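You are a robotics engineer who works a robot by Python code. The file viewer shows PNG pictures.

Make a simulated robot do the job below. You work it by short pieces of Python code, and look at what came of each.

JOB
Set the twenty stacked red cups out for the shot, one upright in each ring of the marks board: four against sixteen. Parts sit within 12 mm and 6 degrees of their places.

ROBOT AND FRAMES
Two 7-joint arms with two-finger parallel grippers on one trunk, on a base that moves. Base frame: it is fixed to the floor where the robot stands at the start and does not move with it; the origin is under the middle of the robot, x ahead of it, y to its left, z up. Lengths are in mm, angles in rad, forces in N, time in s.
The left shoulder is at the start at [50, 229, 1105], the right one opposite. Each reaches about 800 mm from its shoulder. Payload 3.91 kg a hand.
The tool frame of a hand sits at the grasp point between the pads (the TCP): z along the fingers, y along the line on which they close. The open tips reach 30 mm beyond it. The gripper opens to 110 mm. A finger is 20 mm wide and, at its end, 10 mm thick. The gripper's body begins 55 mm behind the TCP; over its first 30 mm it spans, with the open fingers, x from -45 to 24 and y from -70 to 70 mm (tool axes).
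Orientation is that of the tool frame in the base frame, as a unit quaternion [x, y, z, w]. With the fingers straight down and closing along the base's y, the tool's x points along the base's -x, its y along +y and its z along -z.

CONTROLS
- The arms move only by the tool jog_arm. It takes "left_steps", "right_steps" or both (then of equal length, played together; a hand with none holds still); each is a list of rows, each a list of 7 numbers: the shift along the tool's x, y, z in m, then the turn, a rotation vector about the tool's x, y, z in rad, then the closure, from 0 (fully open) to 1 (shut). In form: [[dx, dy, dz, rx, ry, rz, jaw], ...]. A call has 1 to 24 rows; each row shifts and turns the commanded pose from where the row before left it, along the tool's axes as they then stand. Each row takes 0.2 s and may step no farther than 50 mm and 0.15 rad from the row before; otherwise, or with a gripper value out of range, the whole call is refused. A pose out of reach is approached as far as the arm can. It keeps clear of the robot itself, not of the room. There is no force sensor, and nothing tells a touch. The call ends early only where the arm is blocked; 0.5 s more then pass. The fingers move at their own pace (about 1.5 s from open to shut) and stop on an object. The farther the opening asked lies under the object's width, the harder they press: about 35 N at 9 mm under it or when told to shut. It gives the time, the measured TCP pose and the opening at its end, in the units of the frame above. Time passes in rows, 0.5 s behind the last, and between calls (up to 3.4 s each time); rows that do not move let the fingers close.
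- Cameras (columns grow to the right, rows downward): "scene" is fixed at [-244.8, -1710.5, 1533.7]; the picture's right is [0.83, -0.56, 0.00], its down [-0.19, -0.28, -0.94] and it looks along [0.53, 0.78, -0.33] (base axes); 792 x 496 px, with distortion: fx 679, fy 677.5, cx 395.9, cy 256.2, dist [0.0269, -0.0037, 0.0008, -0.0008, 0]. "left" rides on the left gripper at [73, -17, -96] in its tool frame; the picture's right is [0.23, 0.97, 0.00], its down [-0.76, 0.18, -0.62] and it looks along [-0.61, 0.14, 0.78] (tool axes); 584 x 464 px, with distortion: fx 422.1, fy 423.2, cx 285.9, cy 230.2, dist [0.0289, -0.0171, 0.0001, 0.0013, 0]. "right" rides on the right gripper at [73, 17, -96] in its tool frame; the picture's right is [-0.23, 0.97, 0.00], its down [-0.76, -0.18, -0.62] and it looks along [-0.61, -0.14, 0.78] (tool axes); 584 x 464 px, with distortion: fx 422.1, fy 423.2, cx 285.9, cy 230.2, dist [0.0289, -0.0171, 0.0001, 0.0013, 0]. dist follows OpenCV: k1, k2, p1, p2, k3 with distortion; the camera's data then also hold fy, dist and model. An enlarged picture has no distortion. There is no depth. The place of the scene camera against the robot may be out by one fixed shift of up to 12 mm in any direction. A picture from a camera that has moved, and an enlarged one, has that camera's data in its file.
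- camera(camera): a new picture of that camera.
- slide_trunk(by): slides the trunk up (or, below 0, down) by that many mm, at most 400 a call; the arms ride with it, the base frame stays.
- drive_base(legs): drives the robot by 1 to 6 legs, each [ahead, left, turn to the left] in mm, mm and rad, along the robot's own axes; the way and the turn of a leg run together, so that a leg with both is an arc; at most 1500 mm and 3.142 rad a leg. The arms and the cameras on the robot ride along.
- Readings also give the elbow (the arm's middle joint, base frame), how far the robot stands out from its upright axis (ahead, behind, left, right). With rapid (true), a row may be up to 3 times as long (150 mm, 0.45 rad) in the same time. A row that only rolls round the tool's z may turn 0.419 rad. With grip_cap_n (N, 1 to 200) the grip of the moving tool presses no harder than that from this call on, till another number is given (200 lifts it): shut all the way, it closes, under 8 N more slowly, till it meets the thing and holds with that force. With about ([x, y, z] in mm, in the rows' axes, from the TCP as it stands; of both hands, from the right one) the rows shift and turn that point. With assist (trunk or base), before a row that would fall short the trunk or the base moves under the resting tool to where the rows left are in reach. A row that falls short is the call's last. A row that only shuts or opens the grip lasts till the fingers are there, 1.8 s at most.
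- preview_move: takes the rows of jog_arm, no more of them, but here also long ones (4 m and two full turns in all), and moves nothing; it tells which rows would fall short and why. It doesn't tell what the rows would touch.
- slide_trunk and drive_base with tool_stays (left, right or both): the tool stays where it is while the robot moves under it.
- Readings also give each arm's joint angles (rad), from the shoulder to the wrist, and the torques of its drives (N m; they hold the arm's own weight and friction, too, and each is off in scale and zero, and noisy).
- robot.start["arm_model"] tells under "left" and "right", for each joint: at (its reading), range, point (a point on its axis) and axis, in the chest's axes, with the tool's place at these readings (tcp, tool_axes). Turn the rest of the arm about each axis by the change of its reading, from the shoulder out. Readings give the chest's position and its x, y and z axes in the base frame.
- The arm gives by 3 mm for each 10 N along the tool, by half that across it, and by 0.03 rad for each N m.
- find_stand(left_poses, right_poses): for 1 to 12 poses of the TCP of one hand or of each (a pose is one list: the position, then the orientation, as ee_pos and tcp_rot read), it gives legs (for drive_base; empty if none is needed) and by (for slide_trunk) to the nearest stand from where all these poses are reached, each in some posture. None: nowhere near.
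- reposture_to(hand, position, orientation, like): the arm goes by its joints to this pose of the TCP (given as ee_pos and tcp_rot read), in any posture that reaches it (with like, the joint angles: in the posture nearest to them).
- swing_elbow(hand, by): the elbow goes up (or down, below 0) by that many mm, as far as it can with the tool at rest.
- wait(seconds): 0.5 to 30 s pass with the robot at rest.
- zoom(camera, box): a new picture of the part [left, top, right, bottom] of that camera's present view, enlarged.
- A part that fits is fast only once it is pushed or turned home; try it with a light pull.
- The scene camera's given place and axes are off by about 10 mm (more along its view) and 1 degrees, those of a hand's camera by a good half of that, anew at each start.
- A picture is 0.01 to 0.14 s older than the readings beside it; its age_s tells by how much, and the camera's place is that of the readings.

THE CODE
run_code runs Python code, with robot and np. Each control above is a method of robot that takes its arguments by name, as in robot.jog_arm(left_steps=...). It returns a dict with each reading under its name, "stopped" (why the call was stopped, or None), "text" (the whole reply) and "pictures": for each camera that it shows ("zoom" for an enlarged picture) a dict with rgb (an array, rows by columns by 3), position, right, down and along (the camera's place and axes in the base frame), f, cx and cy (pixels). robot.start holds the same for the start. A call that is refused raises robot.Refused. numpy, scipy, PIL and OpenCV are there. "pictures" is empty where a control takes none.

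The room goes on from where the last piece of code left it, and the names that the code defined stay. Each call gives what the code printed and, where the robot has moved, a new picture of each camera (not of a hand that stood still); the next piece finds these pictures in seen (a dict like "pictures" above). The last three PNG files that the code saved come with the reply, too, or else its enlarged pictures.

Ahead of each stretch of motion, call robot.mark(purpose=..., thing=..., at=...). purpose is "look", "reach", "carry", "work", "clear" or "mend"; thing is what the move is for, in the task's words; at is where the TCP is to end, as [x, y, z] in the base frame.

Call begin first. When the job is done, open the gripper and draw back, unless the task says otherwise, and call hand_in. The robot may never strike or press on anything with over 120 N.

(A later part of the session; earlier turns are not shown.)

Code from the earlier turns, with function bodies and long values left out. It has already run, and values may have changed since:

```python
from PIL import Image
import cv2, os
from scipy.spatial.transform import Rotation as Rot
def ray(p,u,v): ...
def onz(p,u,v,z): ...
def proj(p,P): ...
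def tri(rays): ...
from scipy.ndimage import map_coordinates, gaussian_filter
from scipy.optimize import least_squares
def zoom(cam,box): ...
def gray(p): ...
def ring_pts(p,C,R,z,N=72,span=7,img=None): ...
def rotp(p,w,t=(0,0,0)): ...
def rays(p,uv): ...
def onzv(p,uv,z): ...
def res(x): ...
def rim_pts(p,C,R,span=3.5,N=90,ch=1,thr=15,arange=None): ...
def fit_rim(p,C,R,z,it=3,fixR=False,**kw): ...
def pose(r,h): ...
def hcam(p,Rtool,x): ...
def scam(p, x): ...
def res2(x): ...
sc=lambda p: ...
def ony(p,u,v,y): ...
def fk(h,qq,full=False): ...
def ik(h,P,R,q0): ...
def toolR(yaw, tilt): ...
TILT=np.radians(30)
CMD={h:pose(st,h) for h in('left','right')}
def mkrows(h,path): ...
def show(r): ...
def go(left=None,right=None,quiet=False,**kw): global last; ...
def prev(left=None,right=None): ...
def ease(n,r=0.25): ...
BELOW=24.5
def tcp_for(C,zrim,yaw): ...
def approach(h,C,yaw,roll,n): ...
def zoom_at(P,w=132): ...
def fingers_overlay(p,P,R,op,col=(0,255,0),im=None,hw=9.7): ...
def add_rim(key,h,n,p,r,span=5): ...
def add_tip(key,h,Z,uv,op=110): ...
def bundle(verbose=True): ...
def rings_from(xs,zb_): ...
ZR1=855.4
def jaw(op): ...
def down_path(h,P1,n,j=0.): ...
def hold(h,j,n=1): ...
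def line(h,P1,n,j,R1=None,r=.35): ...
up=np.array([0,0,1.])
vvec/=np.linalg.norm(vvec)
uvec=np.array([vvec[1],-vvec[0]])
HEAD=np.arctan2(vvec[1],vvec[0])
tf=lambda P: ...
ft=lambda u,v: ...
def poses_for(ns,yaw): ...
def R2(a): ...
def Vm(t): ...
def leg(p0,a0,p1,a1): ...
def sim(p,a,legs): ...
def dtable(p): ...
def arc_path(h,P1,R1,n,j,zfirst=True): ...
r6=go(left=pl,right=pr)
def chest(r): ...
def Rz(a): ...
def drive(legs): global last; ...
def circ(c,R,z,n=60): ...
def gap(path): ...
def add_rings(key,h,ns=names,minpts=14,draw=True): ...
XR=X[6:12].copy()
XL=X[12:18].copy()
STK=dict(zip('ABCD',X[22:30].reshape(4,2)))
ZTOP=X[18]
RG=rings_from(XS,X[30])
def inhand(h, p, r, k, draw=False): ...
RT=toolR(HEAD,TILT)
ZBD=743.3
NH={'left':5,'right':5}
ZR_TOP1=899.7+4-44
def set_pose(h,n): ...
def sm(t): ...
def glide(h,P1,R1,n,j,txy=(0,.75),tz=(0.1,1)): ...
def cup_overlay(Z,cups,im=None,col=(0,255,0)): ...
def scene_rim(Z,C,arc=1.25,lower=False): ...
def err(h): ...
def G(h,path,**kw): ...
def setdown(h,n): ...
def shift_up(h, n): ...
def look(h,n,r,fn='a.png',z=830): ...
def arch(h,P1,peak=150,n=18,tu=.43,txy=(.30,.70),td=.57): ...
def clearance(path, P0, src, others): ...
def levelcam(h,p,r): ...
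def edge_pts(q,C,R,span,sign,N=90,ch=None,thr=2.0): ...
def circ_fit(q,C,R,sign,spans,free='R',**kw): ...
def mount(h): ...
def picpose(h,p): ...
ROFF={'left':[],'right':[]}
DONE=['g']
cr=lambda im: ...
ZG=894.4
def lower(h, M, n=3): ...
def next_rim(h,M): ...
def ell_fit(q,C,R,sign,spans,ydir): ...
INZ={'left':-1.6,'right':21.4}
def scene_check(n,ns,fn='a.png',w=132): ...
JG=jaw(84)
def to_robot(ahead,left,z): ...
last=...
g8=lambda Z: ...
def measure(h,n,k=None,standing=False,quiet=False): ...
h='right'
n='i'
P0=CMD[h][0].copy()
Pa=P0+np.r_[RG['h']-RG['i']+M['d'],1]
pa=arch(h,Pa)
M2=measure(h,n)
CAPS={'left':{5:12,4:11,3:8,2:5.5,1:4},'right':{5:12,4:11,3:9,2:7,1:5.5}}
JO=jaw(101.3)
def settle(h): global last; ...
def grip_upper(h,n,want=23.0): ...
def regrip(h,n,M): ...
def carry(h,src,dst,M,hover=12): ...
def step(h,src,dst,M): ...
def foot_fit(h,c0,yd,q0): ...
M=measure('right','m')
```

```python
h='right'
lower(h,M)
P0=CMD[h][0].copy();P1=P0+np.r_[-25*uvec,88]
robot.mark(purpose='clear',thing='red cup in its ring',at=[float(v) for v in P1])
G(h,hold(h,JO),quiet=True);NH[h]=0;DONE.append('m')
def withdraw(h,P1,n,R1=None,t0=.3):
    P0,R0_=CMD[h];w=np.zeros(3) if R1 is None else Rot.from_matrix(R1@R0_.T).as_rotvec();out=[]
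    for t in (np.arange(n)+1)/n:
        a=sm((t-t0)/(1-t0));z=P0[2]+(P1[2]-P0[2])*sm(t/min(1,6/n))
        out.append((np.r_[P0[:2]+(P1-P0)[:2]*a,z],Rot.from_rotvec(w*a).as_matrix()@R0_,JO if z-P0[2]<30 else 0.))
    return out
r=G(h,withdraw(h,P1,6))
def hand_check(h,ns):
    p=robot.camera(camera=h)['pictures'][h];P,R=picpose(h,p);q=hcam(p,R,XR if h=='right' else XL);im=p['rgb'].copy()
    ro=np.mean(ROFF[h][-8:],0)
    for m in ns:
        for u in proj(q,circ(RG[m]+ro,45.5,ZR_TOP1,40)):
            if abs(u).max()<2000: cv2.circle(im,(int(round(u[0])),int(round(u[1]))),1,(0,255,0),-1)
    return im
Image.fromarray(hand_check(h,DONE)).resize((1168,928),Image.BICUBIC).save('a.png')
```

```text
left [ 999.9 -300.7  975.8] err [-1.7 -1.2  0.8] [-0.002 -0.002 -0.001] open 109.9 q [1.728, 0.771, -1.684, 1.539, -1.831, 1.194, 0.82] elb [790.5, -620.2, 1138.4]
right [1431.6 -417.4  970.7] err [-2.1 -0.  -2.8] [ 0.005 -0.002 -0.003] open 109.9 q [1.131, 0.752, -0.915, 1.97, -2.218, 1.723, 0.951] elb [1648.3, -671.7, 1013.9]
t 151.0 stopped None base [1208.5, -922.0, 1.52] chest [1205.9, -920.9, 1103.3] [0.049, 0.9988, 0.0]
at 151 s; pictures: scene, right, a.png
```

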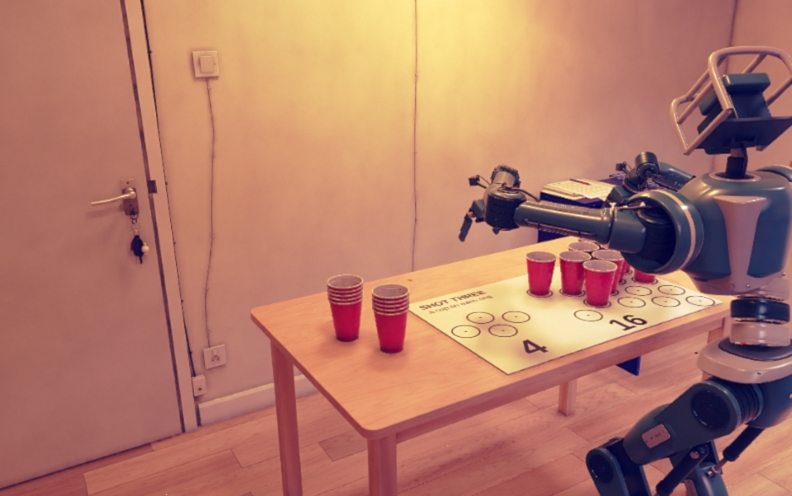

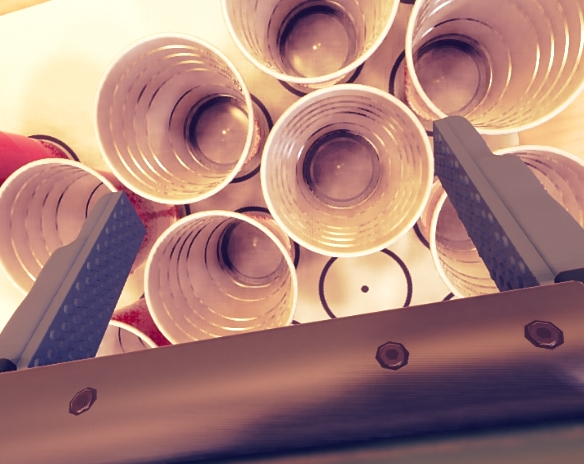

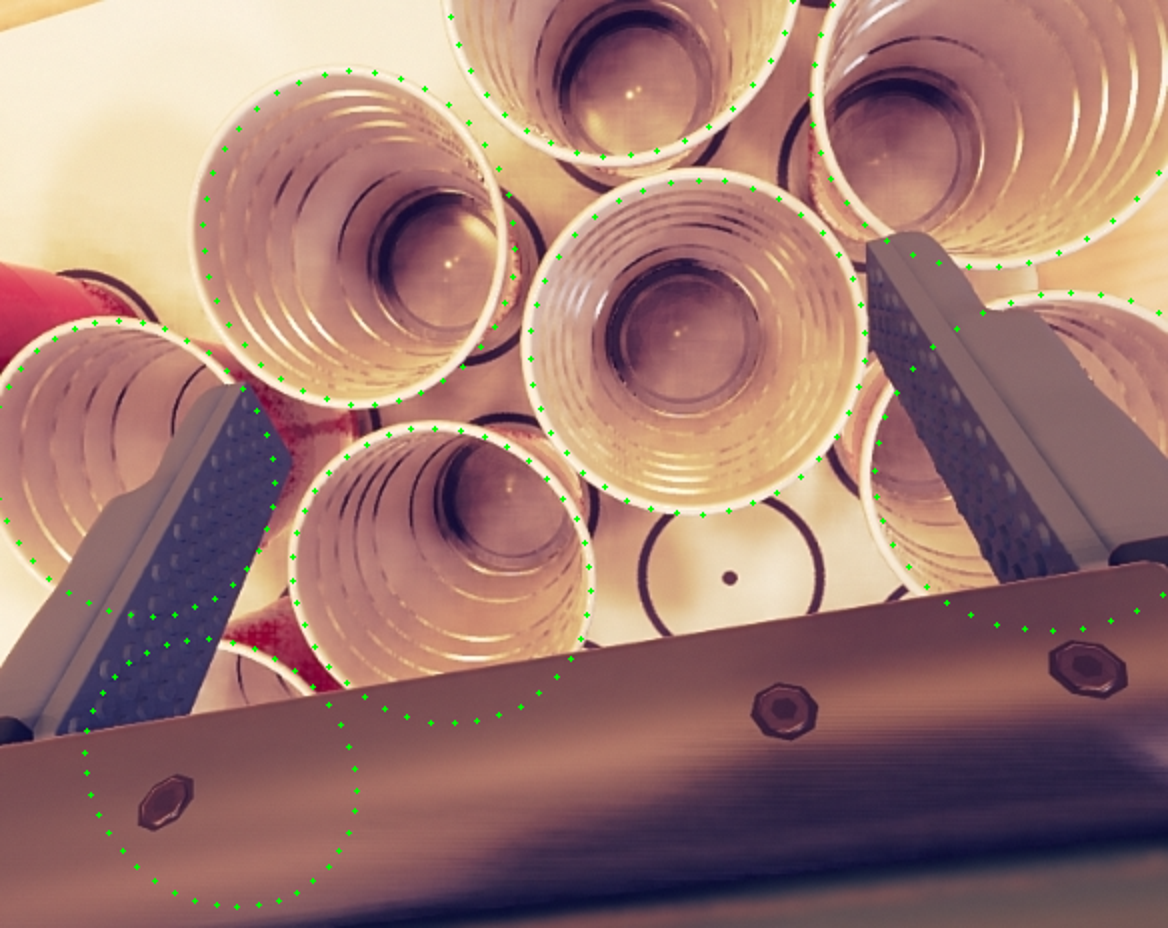

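```python
c,a=chest(last);ST2=ft(440,-222);lg=[leg(c[:2],a,ST2,HEAD)];print(lg,gap(sim(c[:2],a,lg)))
robot.mark(purpose='reach',thing='the two remaining stacks of red cups',at=[float(v) for v in tcp_for(STK['B'],ZR1-1,HEAD)])
r=drive(lg);print({k:v for k,v in r.items() if k not in r6})
def find_stack(h,n):
    p=robot.camera(camera=h)['pictures'][h];P,R=picpose(h,p);q=hcam(p,R,XR if h=='right' else XL);Pm=(P+pose(last,h)[0])/2
    C,Rr,pts,e=fit_rim(q,STK[n],45.5,ZTOP+P[2]-Pm[2],span=5,it=3);C=C+Pm-P
    im=p['rgb'].copy()
    for u in pts: cv2.circle(im,(int(round(u[0])),int(round(u[1]))),1,(0,255,0),-1)
    print(n,C.round(1),'was',STK[n].round(1),round(Rr,2),len(pts),round(e,2));return C,Pm,im
C,Pm,im=find_stack('left','B');Image.fromarray(im).save('a.png')
```

```text
[[-7.419044661521744, 392.47498082566506, -0.012555085953716016]] [67. 88.]
left [ 609.7 -288.   975.9] err [-1.4 -1.3  0.9] [-0.002 -0.002 -0.001] open 109.9 q [1.728, 0.771, -1.682, 1.539, -1.831, 1.194, 0.82] elb [400.6, -603.2, 1137.8]
right [1041.  -405.2  970.8] err [-2.2 -0.6 -2.7] [ 0.004 -0.004 -0.005] open 109.9 q [1.131, 0.752, -0.915, 1.97, -2.22, 1.721, 0.951] elb [1258.3, -662.5, 1011.5]
t 154.8 stopped None base [816.6, -907.7, 1.519] chest [815.4, -908.1, 1102.8] [0.049, 0.9988, 0.0]
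uv [ 442. -223.] head 87.19 [640.0, 295.0, 497.0, 501.0]
{}
B [ 576.1 -256.2  899.7] was [ 574.4 -256.3] 45.64 60 0.11
at 155 s; pictures: scene, right, left, a.png
```

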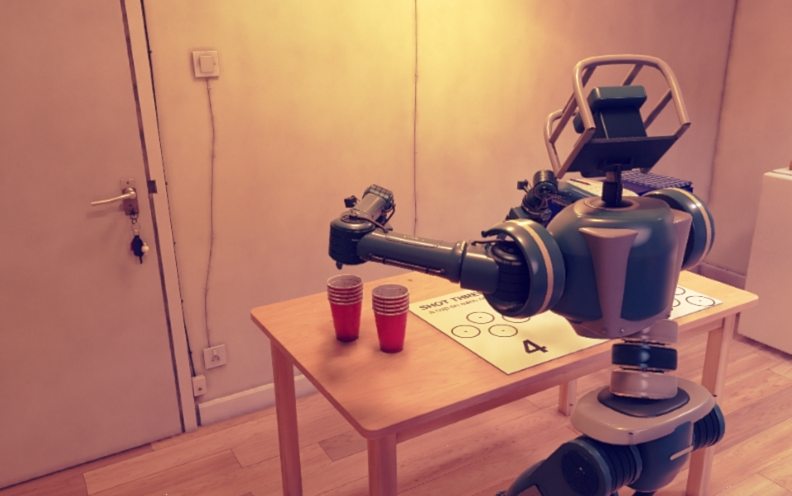

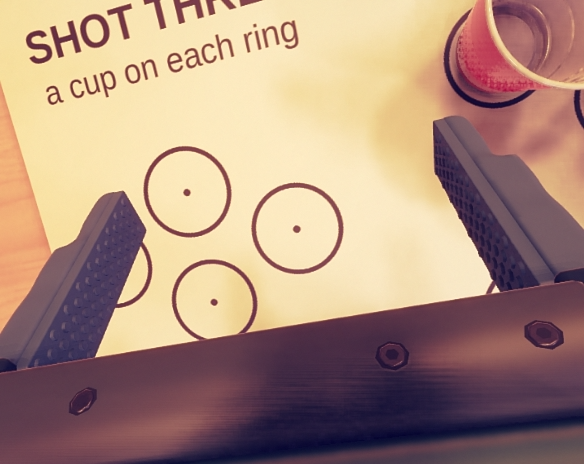

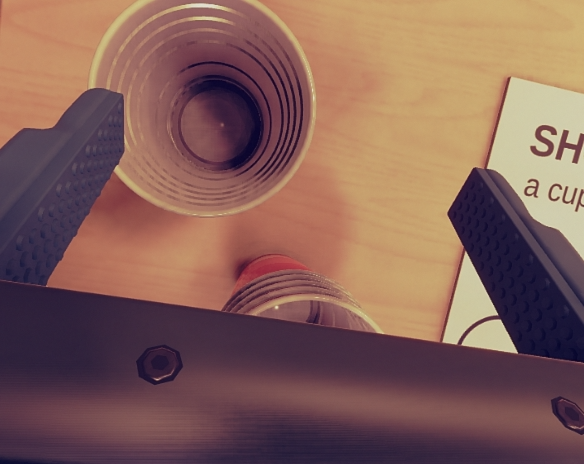

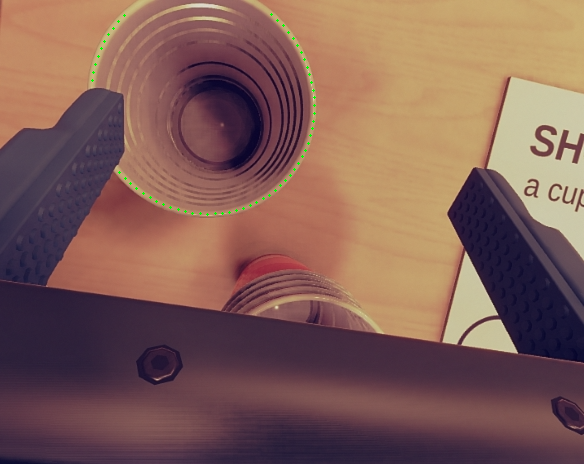

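```python
def to_stack(h,C,R,n,txy=(0,.45),tz=(.15,1),yaw=None):
    yaw=np.arctan2(R[1,0],R[0,0]);Pm=pose(last,h)[0]
    T=np.r_[C[:2]-10.3*np.array([np.cos(yaw),np.sin(yaw)]),855.7+22.8]-(ERR[h])
    p=glide(h,T,R,n,0.,txy=txy,tz=tz);return p+p[-1:]
ERR={'left':Pm-CMD['left'][0]}
Cb=(C[:2]+STK['B'])/2+[.4,0]
pl=to_stack('left',Cb,RT,9);print(np.array([p[0] for p in pl]).round())
G('left',pl,quiet=True)
def grip_stack(h,C):
    RG['x']=np.array(C[:2]);global ZR_TOP1
    ZR_TOP1-=4
    try: M=measure(h,'x',k=5,standing=True)
    finally: ZR_TOP1+=4
    z_read=899.7-M['P'][2];z=np.median([z_read,M['inh'][2],z_read+M['dzf']]);print('   lowest rim at',round(z-44,1))
    assert abs(M['inf'][1])<3.5 and 7<M['inf'][0]<13.5 and -25.5<z-44<-20
    R=CMD[h][1];dy=M['inf'][1]+.3;dy=dy if abs(dy)>.9 else 0
    Pn=CMD[h][0]-R[:,1]*dy
    G(h,[(Pn,R,JG)]*(4 if dy else 1),grip_cap_n=12,quiet=True);settle(h);NH[h]=5;INZ[h]=z
    M=measure(h,'x',k=5);INZ[h]+=M['dzf']+.1;return M
Ml=grip_stack('left',Cb)
```

```text
[[ 606. -283.  975.]
 [ 594. -276.  973.]
 [ 582. -268.  963.]
 [ 577. -264.  948.]
 [ 577. -264.  930.]
 [ 577. -264.  911.]
 [ 577. -264.  894.]
 [ 577. -264.  882.]
 [ 577. -264.  878.]
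 [ 577. -264.  878.]]
left x k=5 standing: need [-0.  -1.8] ro [-0.2 -1. ](0) Rf [23.74 23.73] dzf -0.4 above rest -0.4 top [ 9.3  1.1 20.7] foot [10.4  1.7] fit 0.02 0.14 open 109.9 P [ 576.4 -265.7  878.6]
   lowest rim at -23.3
   settled [93.0, 92.5, 92.5]
left x k=5: need [-1.3 -0.8] ro [-0.2 -1. ](0) Rf [23.8  23.79] dzf 0.1 above rest -5.4 top [10.1 -0.8 20.7] foot [10.4 -0.6] fit 0.01 9.00 open 92.5 P [ 575.4 -266.5  877.5]
at 160 s; pictures: scene, left, 241_zoom.png, 247_zoom.png
```

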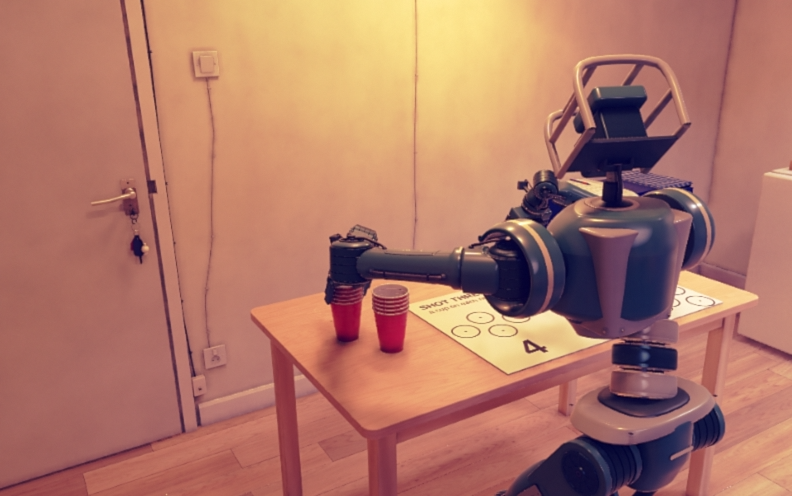

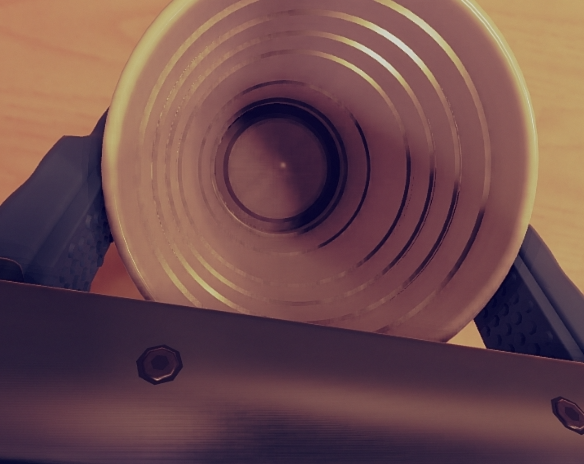

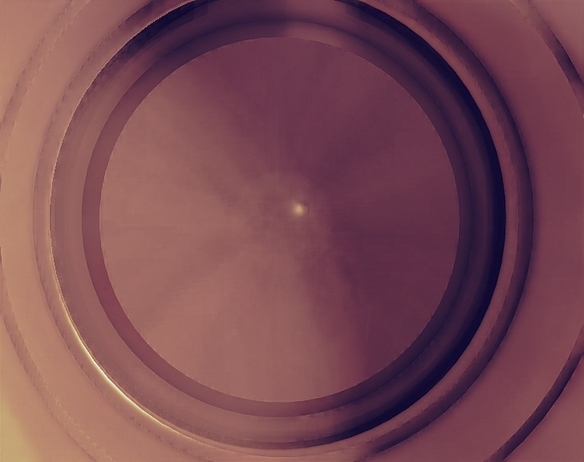

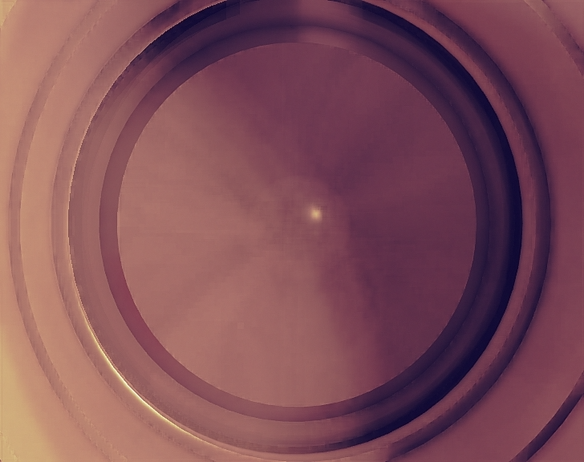

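```python
YD=HEAD+np.radians(42);RD=toolR(YD,TILT)
PLc=to_robot(585,410,935)
n=14;P0=CMD['left'][0]
pl=[]
for t in (np.arange(n)+1)/n:
    pl.append((np.r_[P0[:2]+(PLc-P0)[:2]*sm((t-.12)/.55),P0[2]+(PLc-P0)[2]*sm(t/.45)],RT,JG))
Tr=tcp_for(STK['D'],ZTOP+30,YD)-err('right')
pr=glide('right',Tr,RD,n,0.,txy=(0,1),tz=(.3,1))
print(max(np.linalg.norm(r_[:3]) for r_ in mkrows('right',pr)),[round(np.linalg.norm(a[0][:2]-b[0][:2])) for a,b in zip(pl,pr)],[round(np.linalg.norm(a[0][:2]+10*vvec-STK['D'])) for a in pl])
print(prev(left=pl,right=pr+[(Tr-76*up,RD,0.)][:0]))
robot.mark(purpose='reach',thing='the last stack of red cups',at=[float(v) for v in tcp_for(STK['D'],ZR1-1,YD)])
r=go(left=pl+pl[-1:],right=pr+pr[-1:])
C,Pm,im=find_stack('right','D');Image.fromarray(im).save('b.png')
Ml=measure('left','x',k=5)
Z=zoom('scene',[250,235,450,360]);Image.fromarray(Z['rgb']).resize((1188,747),Image.BICUBIC).save('a.png')
```

```text
0.04282683300321763 [484, 468, 453, 439, 424, 408, 389, 365, 335, 299, 268, 244, 228, 223] [139, 139, 141, 147, 158, 174, 192, 206, 215, 216, 216, 216, 216, 216]
every row is in reach
left [ 435.  -304.5  933.8] err [-0.1 -0.7 -1.2] [ 0.    -0.001 -0.002] open 92.5 q [1.684, 1.124, -1.717, 1.491, -1.716, 1.042, 0.405] elb [326.7, -684.0, 1109.2]
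right [ 638.8 -386.6  953.7] err [-2.9  0.8 -3.4] [ 0.    -0.004 -0.006] open 109.9 q [1.36, -0.26, -1.197, 1.119, -2.236, 1.408, 0.553] elb [962.9, -572.7, 1043.6]
t 163.4 stopped None base [816.8, -907.7, 1.519] chest [816.2, -907.2, 1094.6] [0.049, 0.9988, -0.0001]
D [ 633.7 -379.1  899.7] was [ 633.6 -380.1] 45.42 52 0.11
left x k=5: need [139.9  38. ] ro [-0.2 -1. ](0) Rf [23.77 23.77] dzf -0.1 above rest 51.4 top [10.2 -0.8 20.9] foot [10.4 -0.5] fit 0.01 9.00 open 92.5 P [ 434.1 -305.3  934.3]
at 163 s; pictures: scene, right, left, b.png, a.png
```

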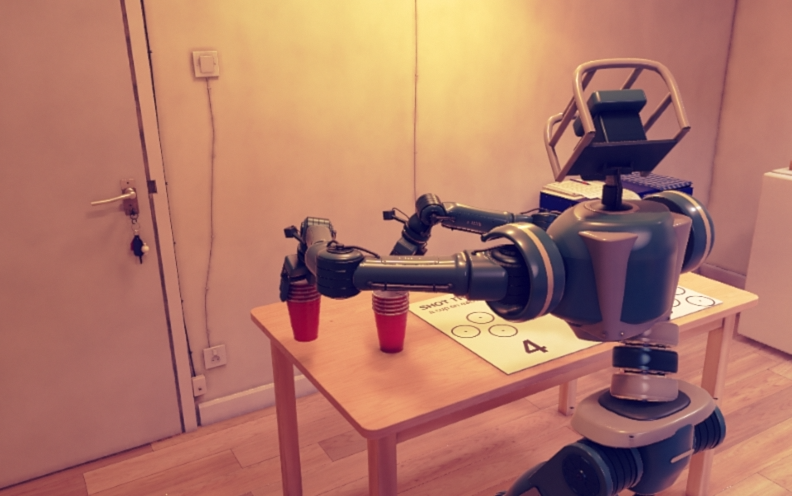

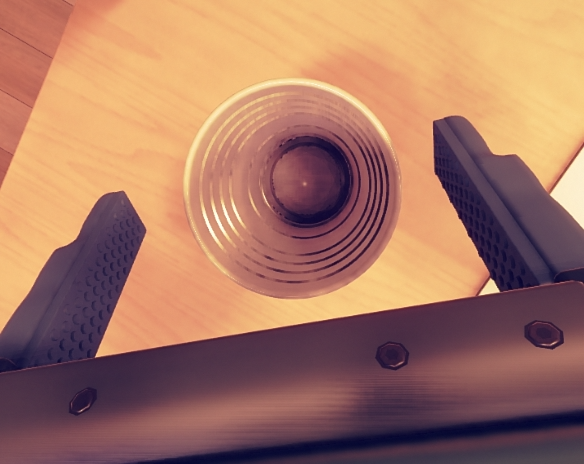

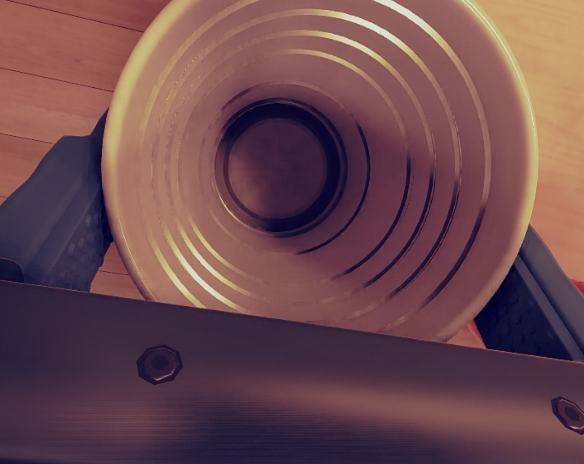

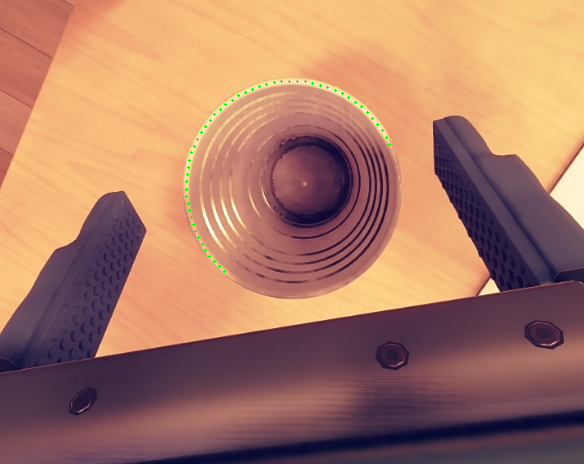

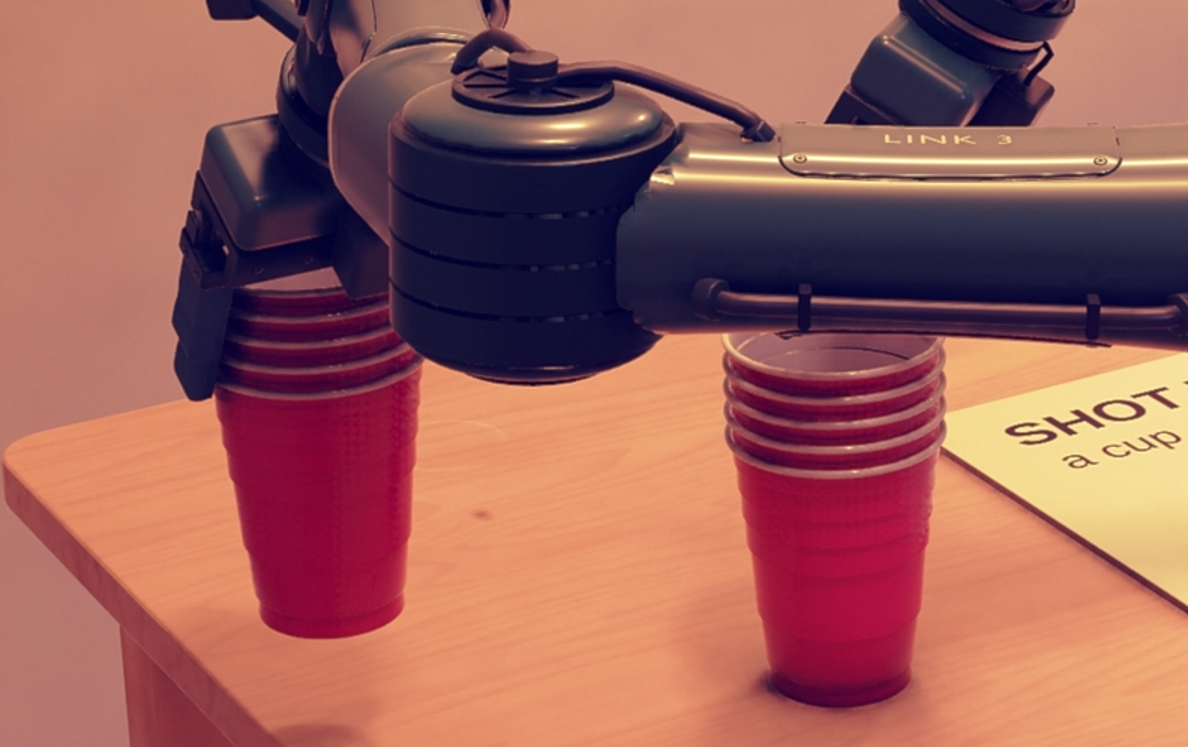

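```python
ERR['right']=Pm-CMD['right'][0];Cd=(C[:2]+STK['D'])/2
G('right',to_stack('right',Cd,RD,6,txy=(0,.3),tz=(0,1)),quiet=True)
Mr=grip_stack('right',Cd)
PRc=to_robot(490,-150,1033);n=15;P0,R0_=CMD['right'];w=Rot.from_matrix(RT@R0_.T).as_rotvec();pr=[(P0+1.5*up,R0_,JG)]
for t in (np.arange(n)+1)/n:
    a=sm((t-.1)/.9);pr.append((np.r_[P0[:2]+(PRc-P0)[:2]*a,P0[2]+(PRc-P0)[2]*sm(t/.7)],Rot.from_rotvec(w*a).as_matrix()@R0_,JG))
print(max(np.linalg.norm(r_[:3]) for r_ in mkrows('right',pr)),prev(right=pr))
robot.mark(purpose='carry',thing='stacks of red cups to the marks board',at=[float(v) for v in tcp_for(RG['o'],859,HEAD)])
r=G('right',pr);Mr=measure('right','x',k=5)
Z=zoom('scene',[380,180,620,330]);Image.fromarray(Z['rgb']).resize((1188,747),Image.BICUBIC).save('a.png')
```

```text
right x k=5 standing: need [ 0.9 -1.5] ro [ 1.  -0.5](0) Rf [23.47 23.67] dzf -3.0 above rest -0.9 top [10.7  1.3 20.6] foot [11.1  1.8] fit 0.10 0.07 open 109.9 P [ 641.7 -386.4  878.1]
   lowest rim at -23.4
   settled [93.2, 92.4, 92.4]
right x k=5: need [ 0.7 -0.2] ro [ 1.  -0.5](0) Rf [23.6  23.79] dzf -1.8 above rest -6.8 top [10.8 -0.5 20.6] foot [11.  -0.1] fit 0.11 9.00 open 92.4 P [ 640.2 -388.7  878. ]
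0.04213596608449927 every row is in reach
left [ 434.8 -304.4  934. ] err [-0.3 -0.6 -1. ] [ 0.    -0.001 -0.002] open 92.5 q [1.677, 1.122, -1.735, 1.489, -1.717, 1.018, 0.408] elb [326.2, -682.8, 1117.6]
right [ 987.  -425.3 1031.9] err [-3.1  0.6 -1.1] [ 0.006 -0.    -0.004] open 92.4 q [1.445, 0.674, -1.117, 1.991, -2.032, 1.782, 1.168] elb [1238.5, -625.3, 1082.8]
t 171.7 stopped None base [816.8, -907.7, 1.519] chest [817.1, -907.6, 1105.6] [0.049, 0.9988, 0.0]
right x k=5: need [-354.1   33.4] ro [ 0.4 -0.9](1) Rf [23.81 23.93] dzf 0.2 above rest 146.8 top [11.5  0.1 19. ] foot [11.   0.2] fit 0.12 9.00 open 92.4 P [ 987.4 -425.3 1031.4]
at 172 s; pictures: scene, right, a.png
```

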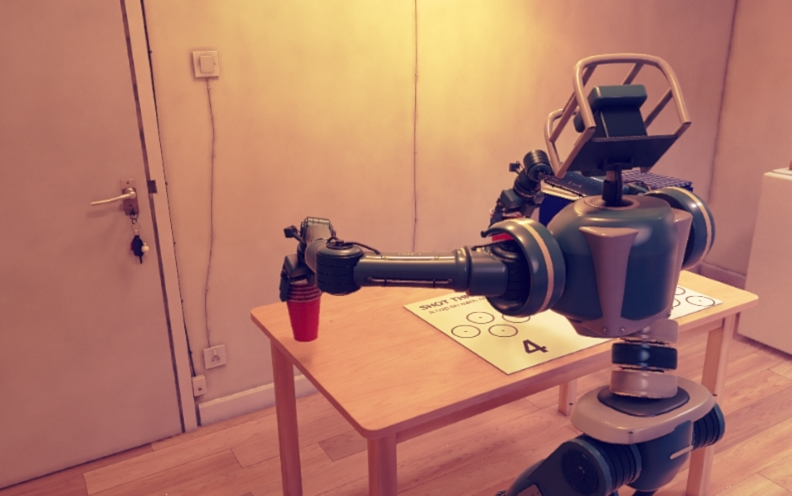

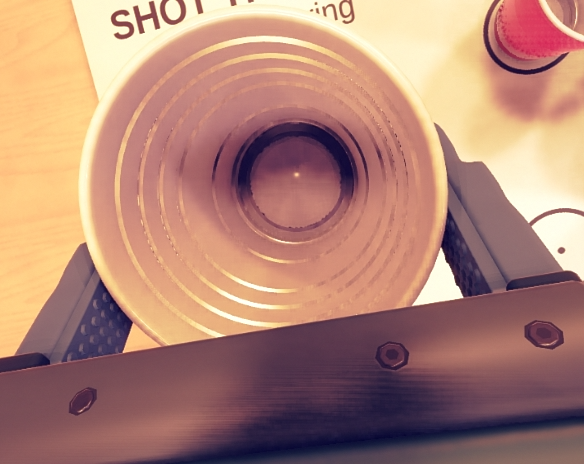

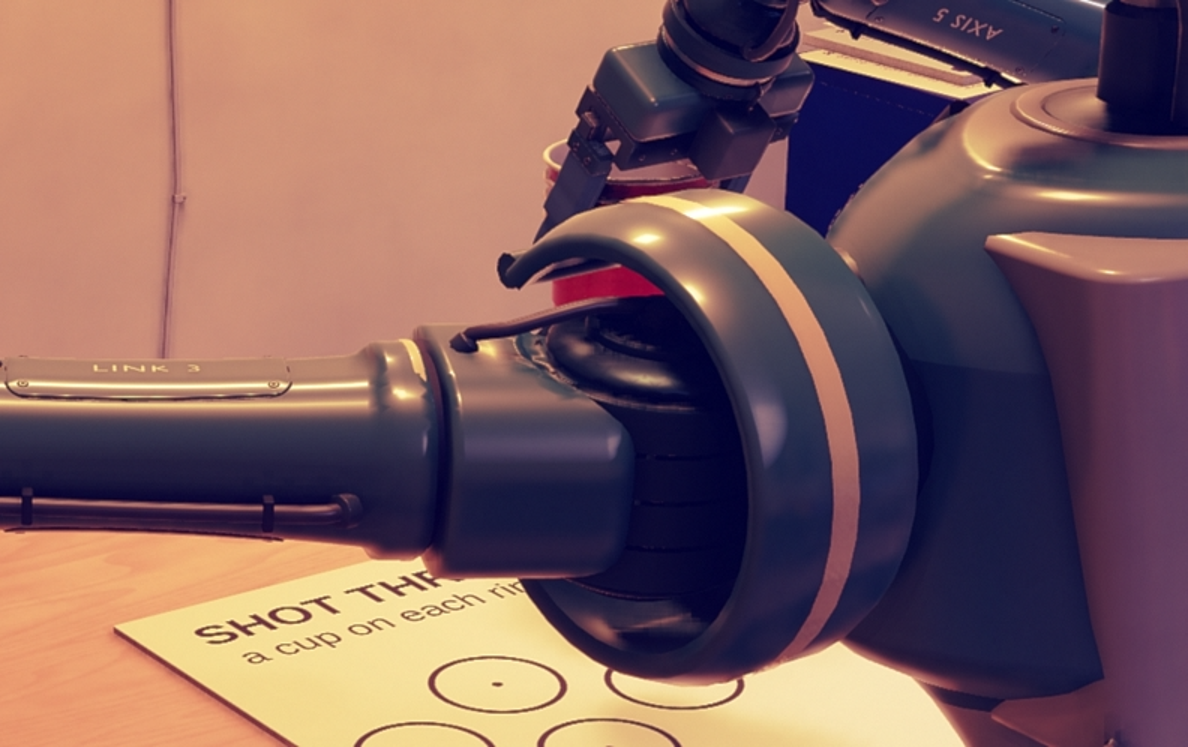

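```python
Zh=zoom('right',[215,110,375,250]);Image.fromarray((255*(Zh['rgb']/255.)**0.7).astype(np.uint8)).resize((1168,924),Image.BICUBIC).save('a.png')
p=seen['right'];P,R=picpose('right',p);q=hcam(p,R,XR);Lv=R@toolR(0,TILT).T
Ct,Rt,pt,et=circ_fit(q,P+Lv@np.array([10.7,-.3,20.6]),46.8,0,(1.2,.8),free='z');print(Lv.T@(Ct-P),et)
INZ['right']=20.7
c,a=chest(last);ST3=ft(815,-335);lg=[leg(c[:2],a,ST3,a)];print(lg,gap(sim(c[:2],a,lg)))
for nm,hh in(('t','right'),('r','right'),('j','left'),('a','left')):
    for z in(884,1035):
        T=Rz(-a)@(np.r_[RG[nm]-9*vvec,z]-np.r_[ST3,1104]);qq,e=ik(hh,T,Rz(-a)@RT,np.array(last[hh+'_joint angles']));print(nm,z,qq.round(2),round(e,1),fk(hh,qq,True)[2][3].round())
```

```text
[11.032 -0.632 20.979] 0.06712899686241158
[[-116.88707814623244, -370.02518004410524, 0.0]] [ 67. 134.]
t 884 [ 1.15  1.53 -1.38  2.37 -2.18  1.11  1.  ] 0.0 [  82. -538.  -10.]
t 1035 [ 1.44  1.48 -1.05  2.33 -1.7   1.52  0.85] 0.0 [  96. -536.    4.]
r 884 [ 1.11  1.12 -1.26  2.26 -2.27  1.38  1.15] 0.0 [ 190. -499.  -62.]
r 1035 [ 1.39  1.05 -1.01  2.22 -1.87  1.72  1.06] 0.0 [ 218. -489.  -19.]
j 884 [ 1.54  0.34 -1.72  1.81 -2.16  1.4   1.56] 0.0 [349. 312. -11.]
j 1035 [ 1.93  0.34 -1.67  1.78 -1.76  1.45  1.45] 0.0 [331. 312. 103.]
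a 884 [ 1.59  1.02 -1.77  1.5  -1.83  0.93  0.58] 0.0 [228. 484.  -1.]
a 1035 [ 1.85  1.01 -1.67  1.47 -1.67  1.25  0.47] 0.0 [225. 481.  48.]
at 172 s; pictures: a.png
```

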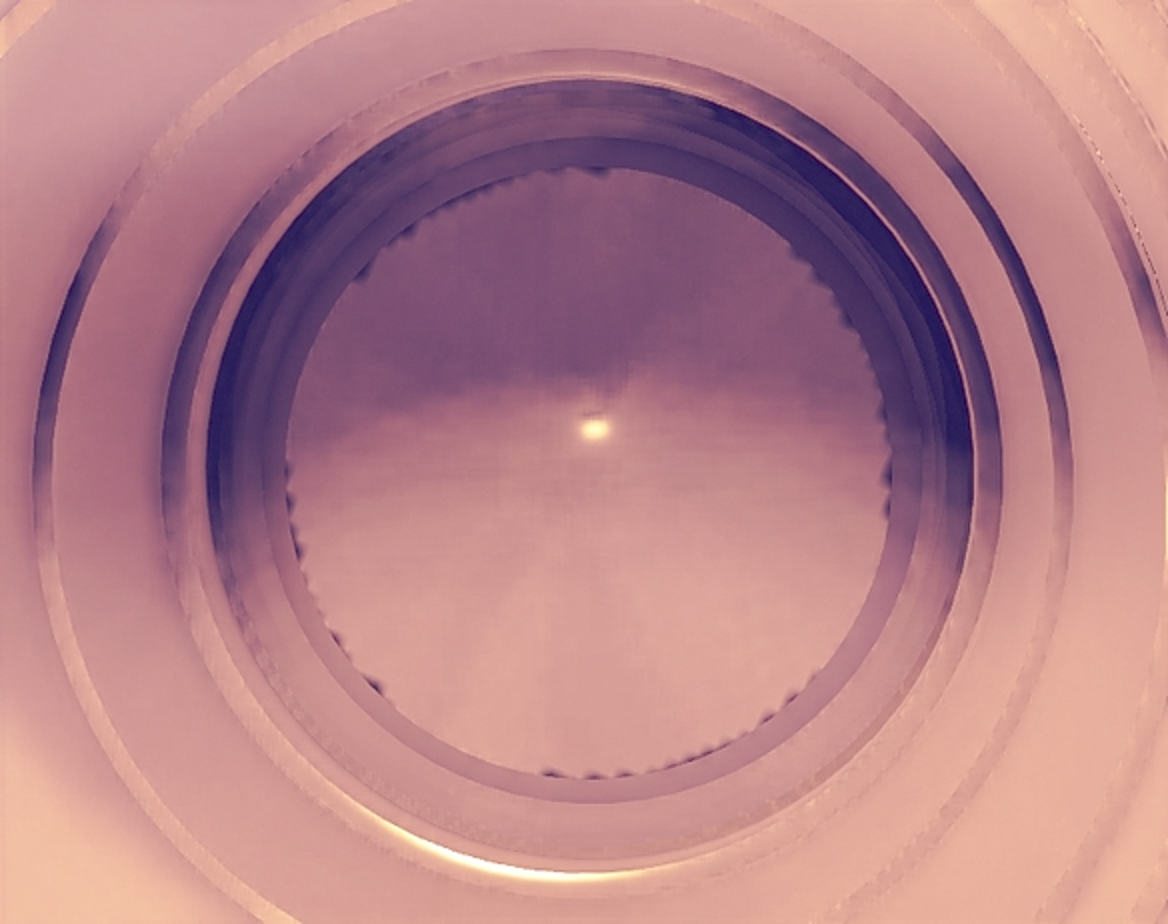

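```python
def foot_fit(h,c0,yd,q0):
    u=proj(q0,c0)[0];Zh=zoom(h,[max(u[0]-80,0),max(u[1]-64,0),u[0]+80,u[1]+64]);P,R=picpose(h,Zh);q=hcam(Zh,R,XR if h=='right' else XL)
    g=gaussian_filter(np.log(Zh['rgb'].astype(float).mean(2)+8),.8)
    g=gaussian_filter(cv2.morphologyEx(g.astype(np.float32),cv2.MORPH_CLOSE,cv2.getStructuringElement(cv2.MORPH_ELLIPSE,(9,9))).astype(float),.9)
    xd=np.array([yd[1],-yd[0]]);H,W=g.shape
    gy,gx=np.gradient(g);A=np.linspace(0,2*np.pi,120,endpoint=False);ca,sa=np.cos(A)[:,None],np.sin(A)[:,None]
    def ell(x,dr=0): return np.c_[x[:2]+(x[2]+dr)*ca*xd+(x[3]+dr)*sa*yd,np.full(len(A),c0[2])]
    def gr(uv):
        nrm=uv-uv.mean(-2,keepdims=True);nrm/=np.linalg.norm(nrm,axis=-1,keepdims=True);ix=[uv[...,1].ravel(),uv[...,0].ravel()]
        return np.minimum(np.abs(map_coordinates(gx,ix,order=1).reshape(uv.shape[:-1])*nrm[...,0]+map_coordinates(gy,ix,order=1).reshape(uv.shape[:-1])*nrm[...,1]),.02)
    op=last[h+'_opening'];fl=max(0,(93.7-op)/93.7);best=(-9,None)
    J=np.stack([proj(q,c0+[1,0,0])[0]-proj(q,c0)[0],proj(q,c0+[0,1,0])[0]-proj(q,c0)[0]]);D=np.mgrid[-4.5:4.6:.25,-4.5:4.6:.25].reshape(2,-1).T;sh=(D@J)[:,None,:]
    for Rr in np.arange(23.2,24.21,.2):
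        for ff in {0.,round(fl/2,3),round(fl,3)}:
            x=np.array([c0[0],c0[1],Rr,Rr*(1-ff)])
            sc_=gr(proj(q,ell(x))[None]+sh).mean(1)-.7*gr(proj(q,ell(x,-1.0))[None]+sh).mean(1)-.7*gr(proj(q,ell(x,-1.9))[None]+sh).mean(1);k=sc_.argmax()
            if sc_[k]>best[0]: x[:2]+=D[k];best=(sc_[k],x)
    x=best[1]
    for span in(.6,.45):
        dr=np.linspace(-span,span,25);UV=np.stack([proj(q,ell(x,d)) for d in dr],1)
        v=map_coordinates(g,[UV[...,1].ravel(),UV[...,0].ravel()],order=3,prefilter=False).reshape(len(A),-1);d=np.abs(np.gradient(v,axis=1))/(dr[1]-dr[0]);k=d.argmax(1)
        ok=(k>0)&(k<24)&(d.max(1)>.05);Q=onzv(q,UV[np.arange(len(A)),k][ok],c0[2])[:,:2]
        rs=lambda x:(np.hypot((Q-x[:2])@xd/x[2],(Q-x[:2])@yd/x[3])-1)*23.6
        x=least_squares(rs,x,loss='cauchy',f_scale=.08).x
        for i in range(3):
            w=np.where(rs(x)<-.05,.25,1);x=least_squares(lambda x:w*rs(x),x,loss='cauchy',f_scale=.08).x
    return x,np.percentile(np.abs(rs(x)),35)+(0 if ok.sum()>60 else 1),proj(q0,np.c_[Q,np.full(len(Q),c0[2])])
measure('right','x',k=5);measure('left','x',k=5)
ST3=ft(815,-343);lg=[leg(c[:2],a,ST3,a)]
r=drive(lg);print({k:v for k,v in r.items() if k not in r6})
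Mr=measure('right','o',k=5);Ml=measure('left','a',k=5)
```

```text
right x k=5: need [-354.3   33.4] ro [ 0.3 -0.9](1) Rf [23.75 23.79] dzf -0.4 above rest 148.0 top [11.4 -0.1 20.7] foot [11. -0.] fit 0.02 9.00 open 92.4 P [ 987.4 -425.3 1031.4]
left x k=5: need [198.1 -85.4] ro [-0.2 -1. ](0) Rf [23.77 23.76] dzf -0.1 above rest 51.6 top [10.2 -0.8 20.9] foot [10.4 -0.5] fit 0.01 9.00 open 92.5 P [ 433.9 -305.3  934.5]
left [ 801.2 -450.2  933.3] err [-0.  -1.6 -1.7] [-0.    -0.001 -0.001] open 92.5 q [1.677, 1.122, -1.737, 1.489, -1.717, 1.018, 0.408] elb [695.4, -823.5, 1119.5]
right [1354.4 -569.6 1030.3] err [-2.   0.6 -2.7] [ 0.005 -0.004 -0.005] open 92.3 q [1.445, 0.674, -1.117, 1.99, -2.032, 1.784, 1.168] elb [1608.3, -767.1, 1080.9]
t 185.6 stopped None base [1188.4, -1051.6, 1.522] chest [1183.8, -1052.0, 1104.8] [0.0481, 0.9988, -0.0002]
uv [ 818. -344.] head 87.24 [614.0, 295.0, 560.0, 477.0]
{}
right o k=5: need [5.7 2.9] ro [ 1.1 -0.7](3) Rf [23.75 23.78] dzf -0.4 above rest 147.1 top [11.7 -0.6 20.7] foot [11.  -0.1] fit 0.02 9.00 open 92.3 P [1355.  -569.3 1030.5]
left a k=5: need [41.9 16.7] ro [-0.4 -1.9](1) Rf [23.76 23.77] dzf -0.2 above rest 51.4 top [ 9.9 -0.7 20.9] foot [10.4 -0.5] fit 0.00 9.00 open 92.5 P [ 801.5 -450.1  934.4]
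at 186 s; pictures: scene, right, left, 275_zoom.png, 278_zoom.png, 280_zoom.png
```

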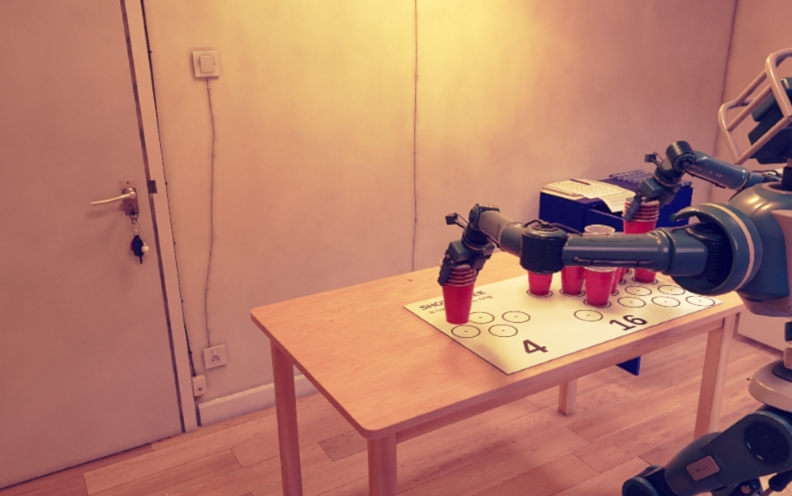

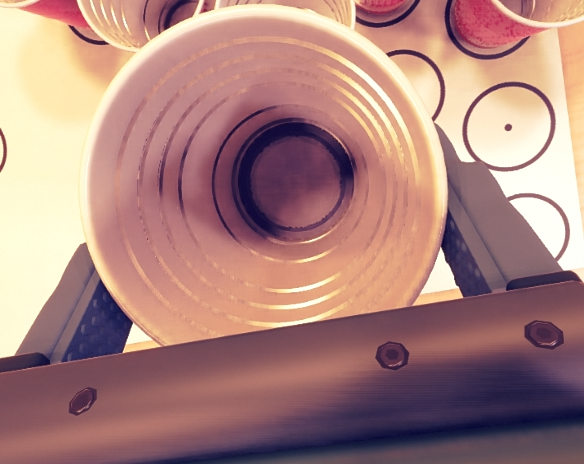

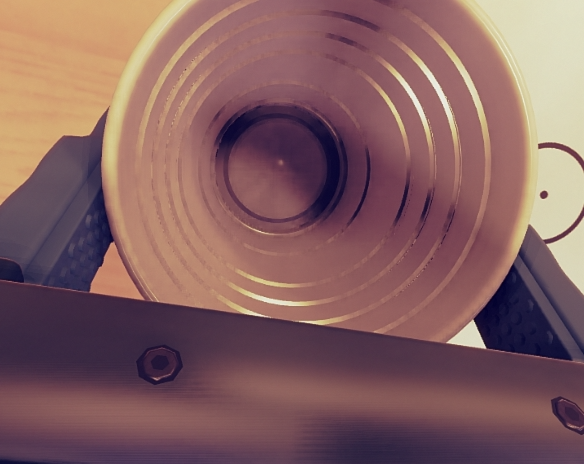

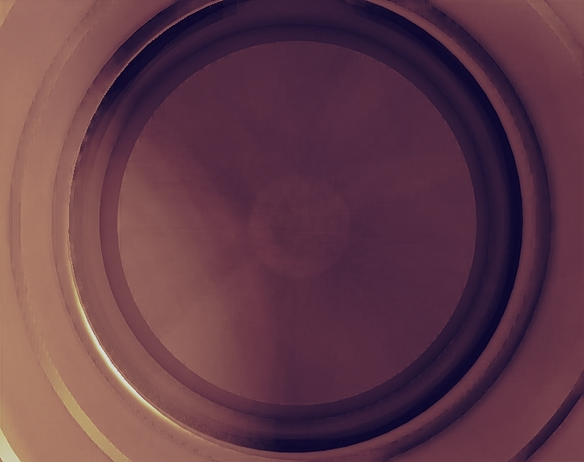

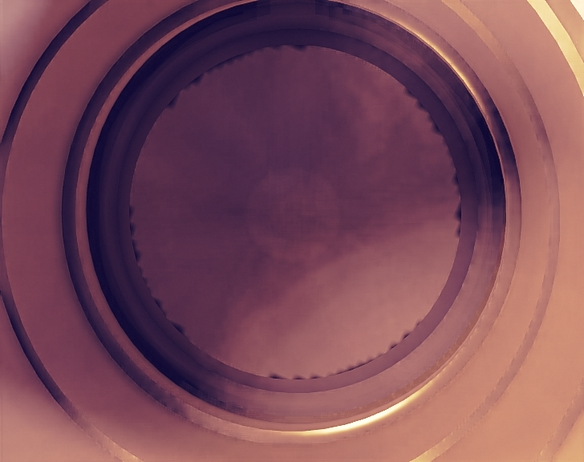

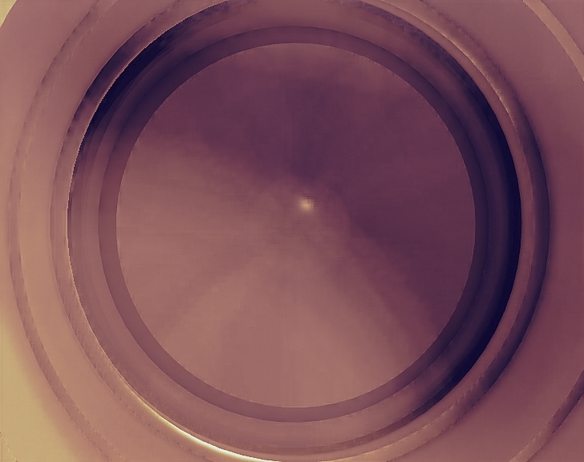

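```python
h='right';P0=CMD[h][0];P1=P0+np.r_[Mr['d'],-(Mr['top'][2]-ZR_TOP1-44)+12]
robot.mark(purpose='carry',thing='red cups to a ring of the sixteen',at=[float(v) for v in tcp_for(RG['o'],ZG-11-BELOW,HEAD)])
p=glide(h,P1,RT,8,JG,txy=(0,.4),tz=(0,1));G(h,p+p[-1:],quiet=True)
M=measure(h,'o');Z=zoom_at([*RG['o'],760]);Image.fromarray(cup_overlay(Z,[(np.r_[RG['o'],ZBD+M['top'][2]-ZR_TOP1-44],30)])).save('b.png')
assert 8<M['top'][2]-ZR_TOP1-44<16
M=step(h,'o','p',M);Z=scene_check('p',DONE,w=160)
```

```text
right o k=5: need [-1.1 -0.9] ro [ 0.3 -1.6](3) Rf [23.74 23.78] dzf -0.5 above rest 11.1 top [11.6 -0.4 20.7] foot [11. -0.] fit 0.02 9.00 open 92.3 P [1361.2 -566.1  894.6]
right o k=5 standing: need [-0.3  0. ] ro [ 0.3 -1.4](3) Rf [23.75 23.77] dzf -0.4 above rest 0.3 top [10.3 -1.5 10.7] foot [ 9.7 -1.1] fit 0.02 0.02 open 101.6 P [1359.4 -565.5  893.3]
   rim to grip at -22.6 [-22.6 -22.3 -23. ]
   settled [92.8, 92.2, 91.8]
   settled [91.1, 91.0]
right o k=5: need [ 0.3 -0.1] ro [ 0.2 -1.4](3) Rf [23.72 23.15] dzf -0.7 above rest -0.6 top [10.  -0.6 10.4] foot [ 9.6 -0.5] fit 0.02 9.00 open 91.0 P [1359.5 -565.3  893.4]
   gripped at -23.0 cap 12.3
right p k=4: need [ 0.4 -0.9] ro [ 1.3 -1.4](1) Rf [23.76 23.13] dzf -0.3 above rest 13.3 top [10.2 -0.9 10. ] foot [ 9.6 -0.4] fit 0.03 9.00 open 90.9 P [1449.4 -520.2  896.4]
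at 199 s; pictures: scene, right, b.png, a.png
```

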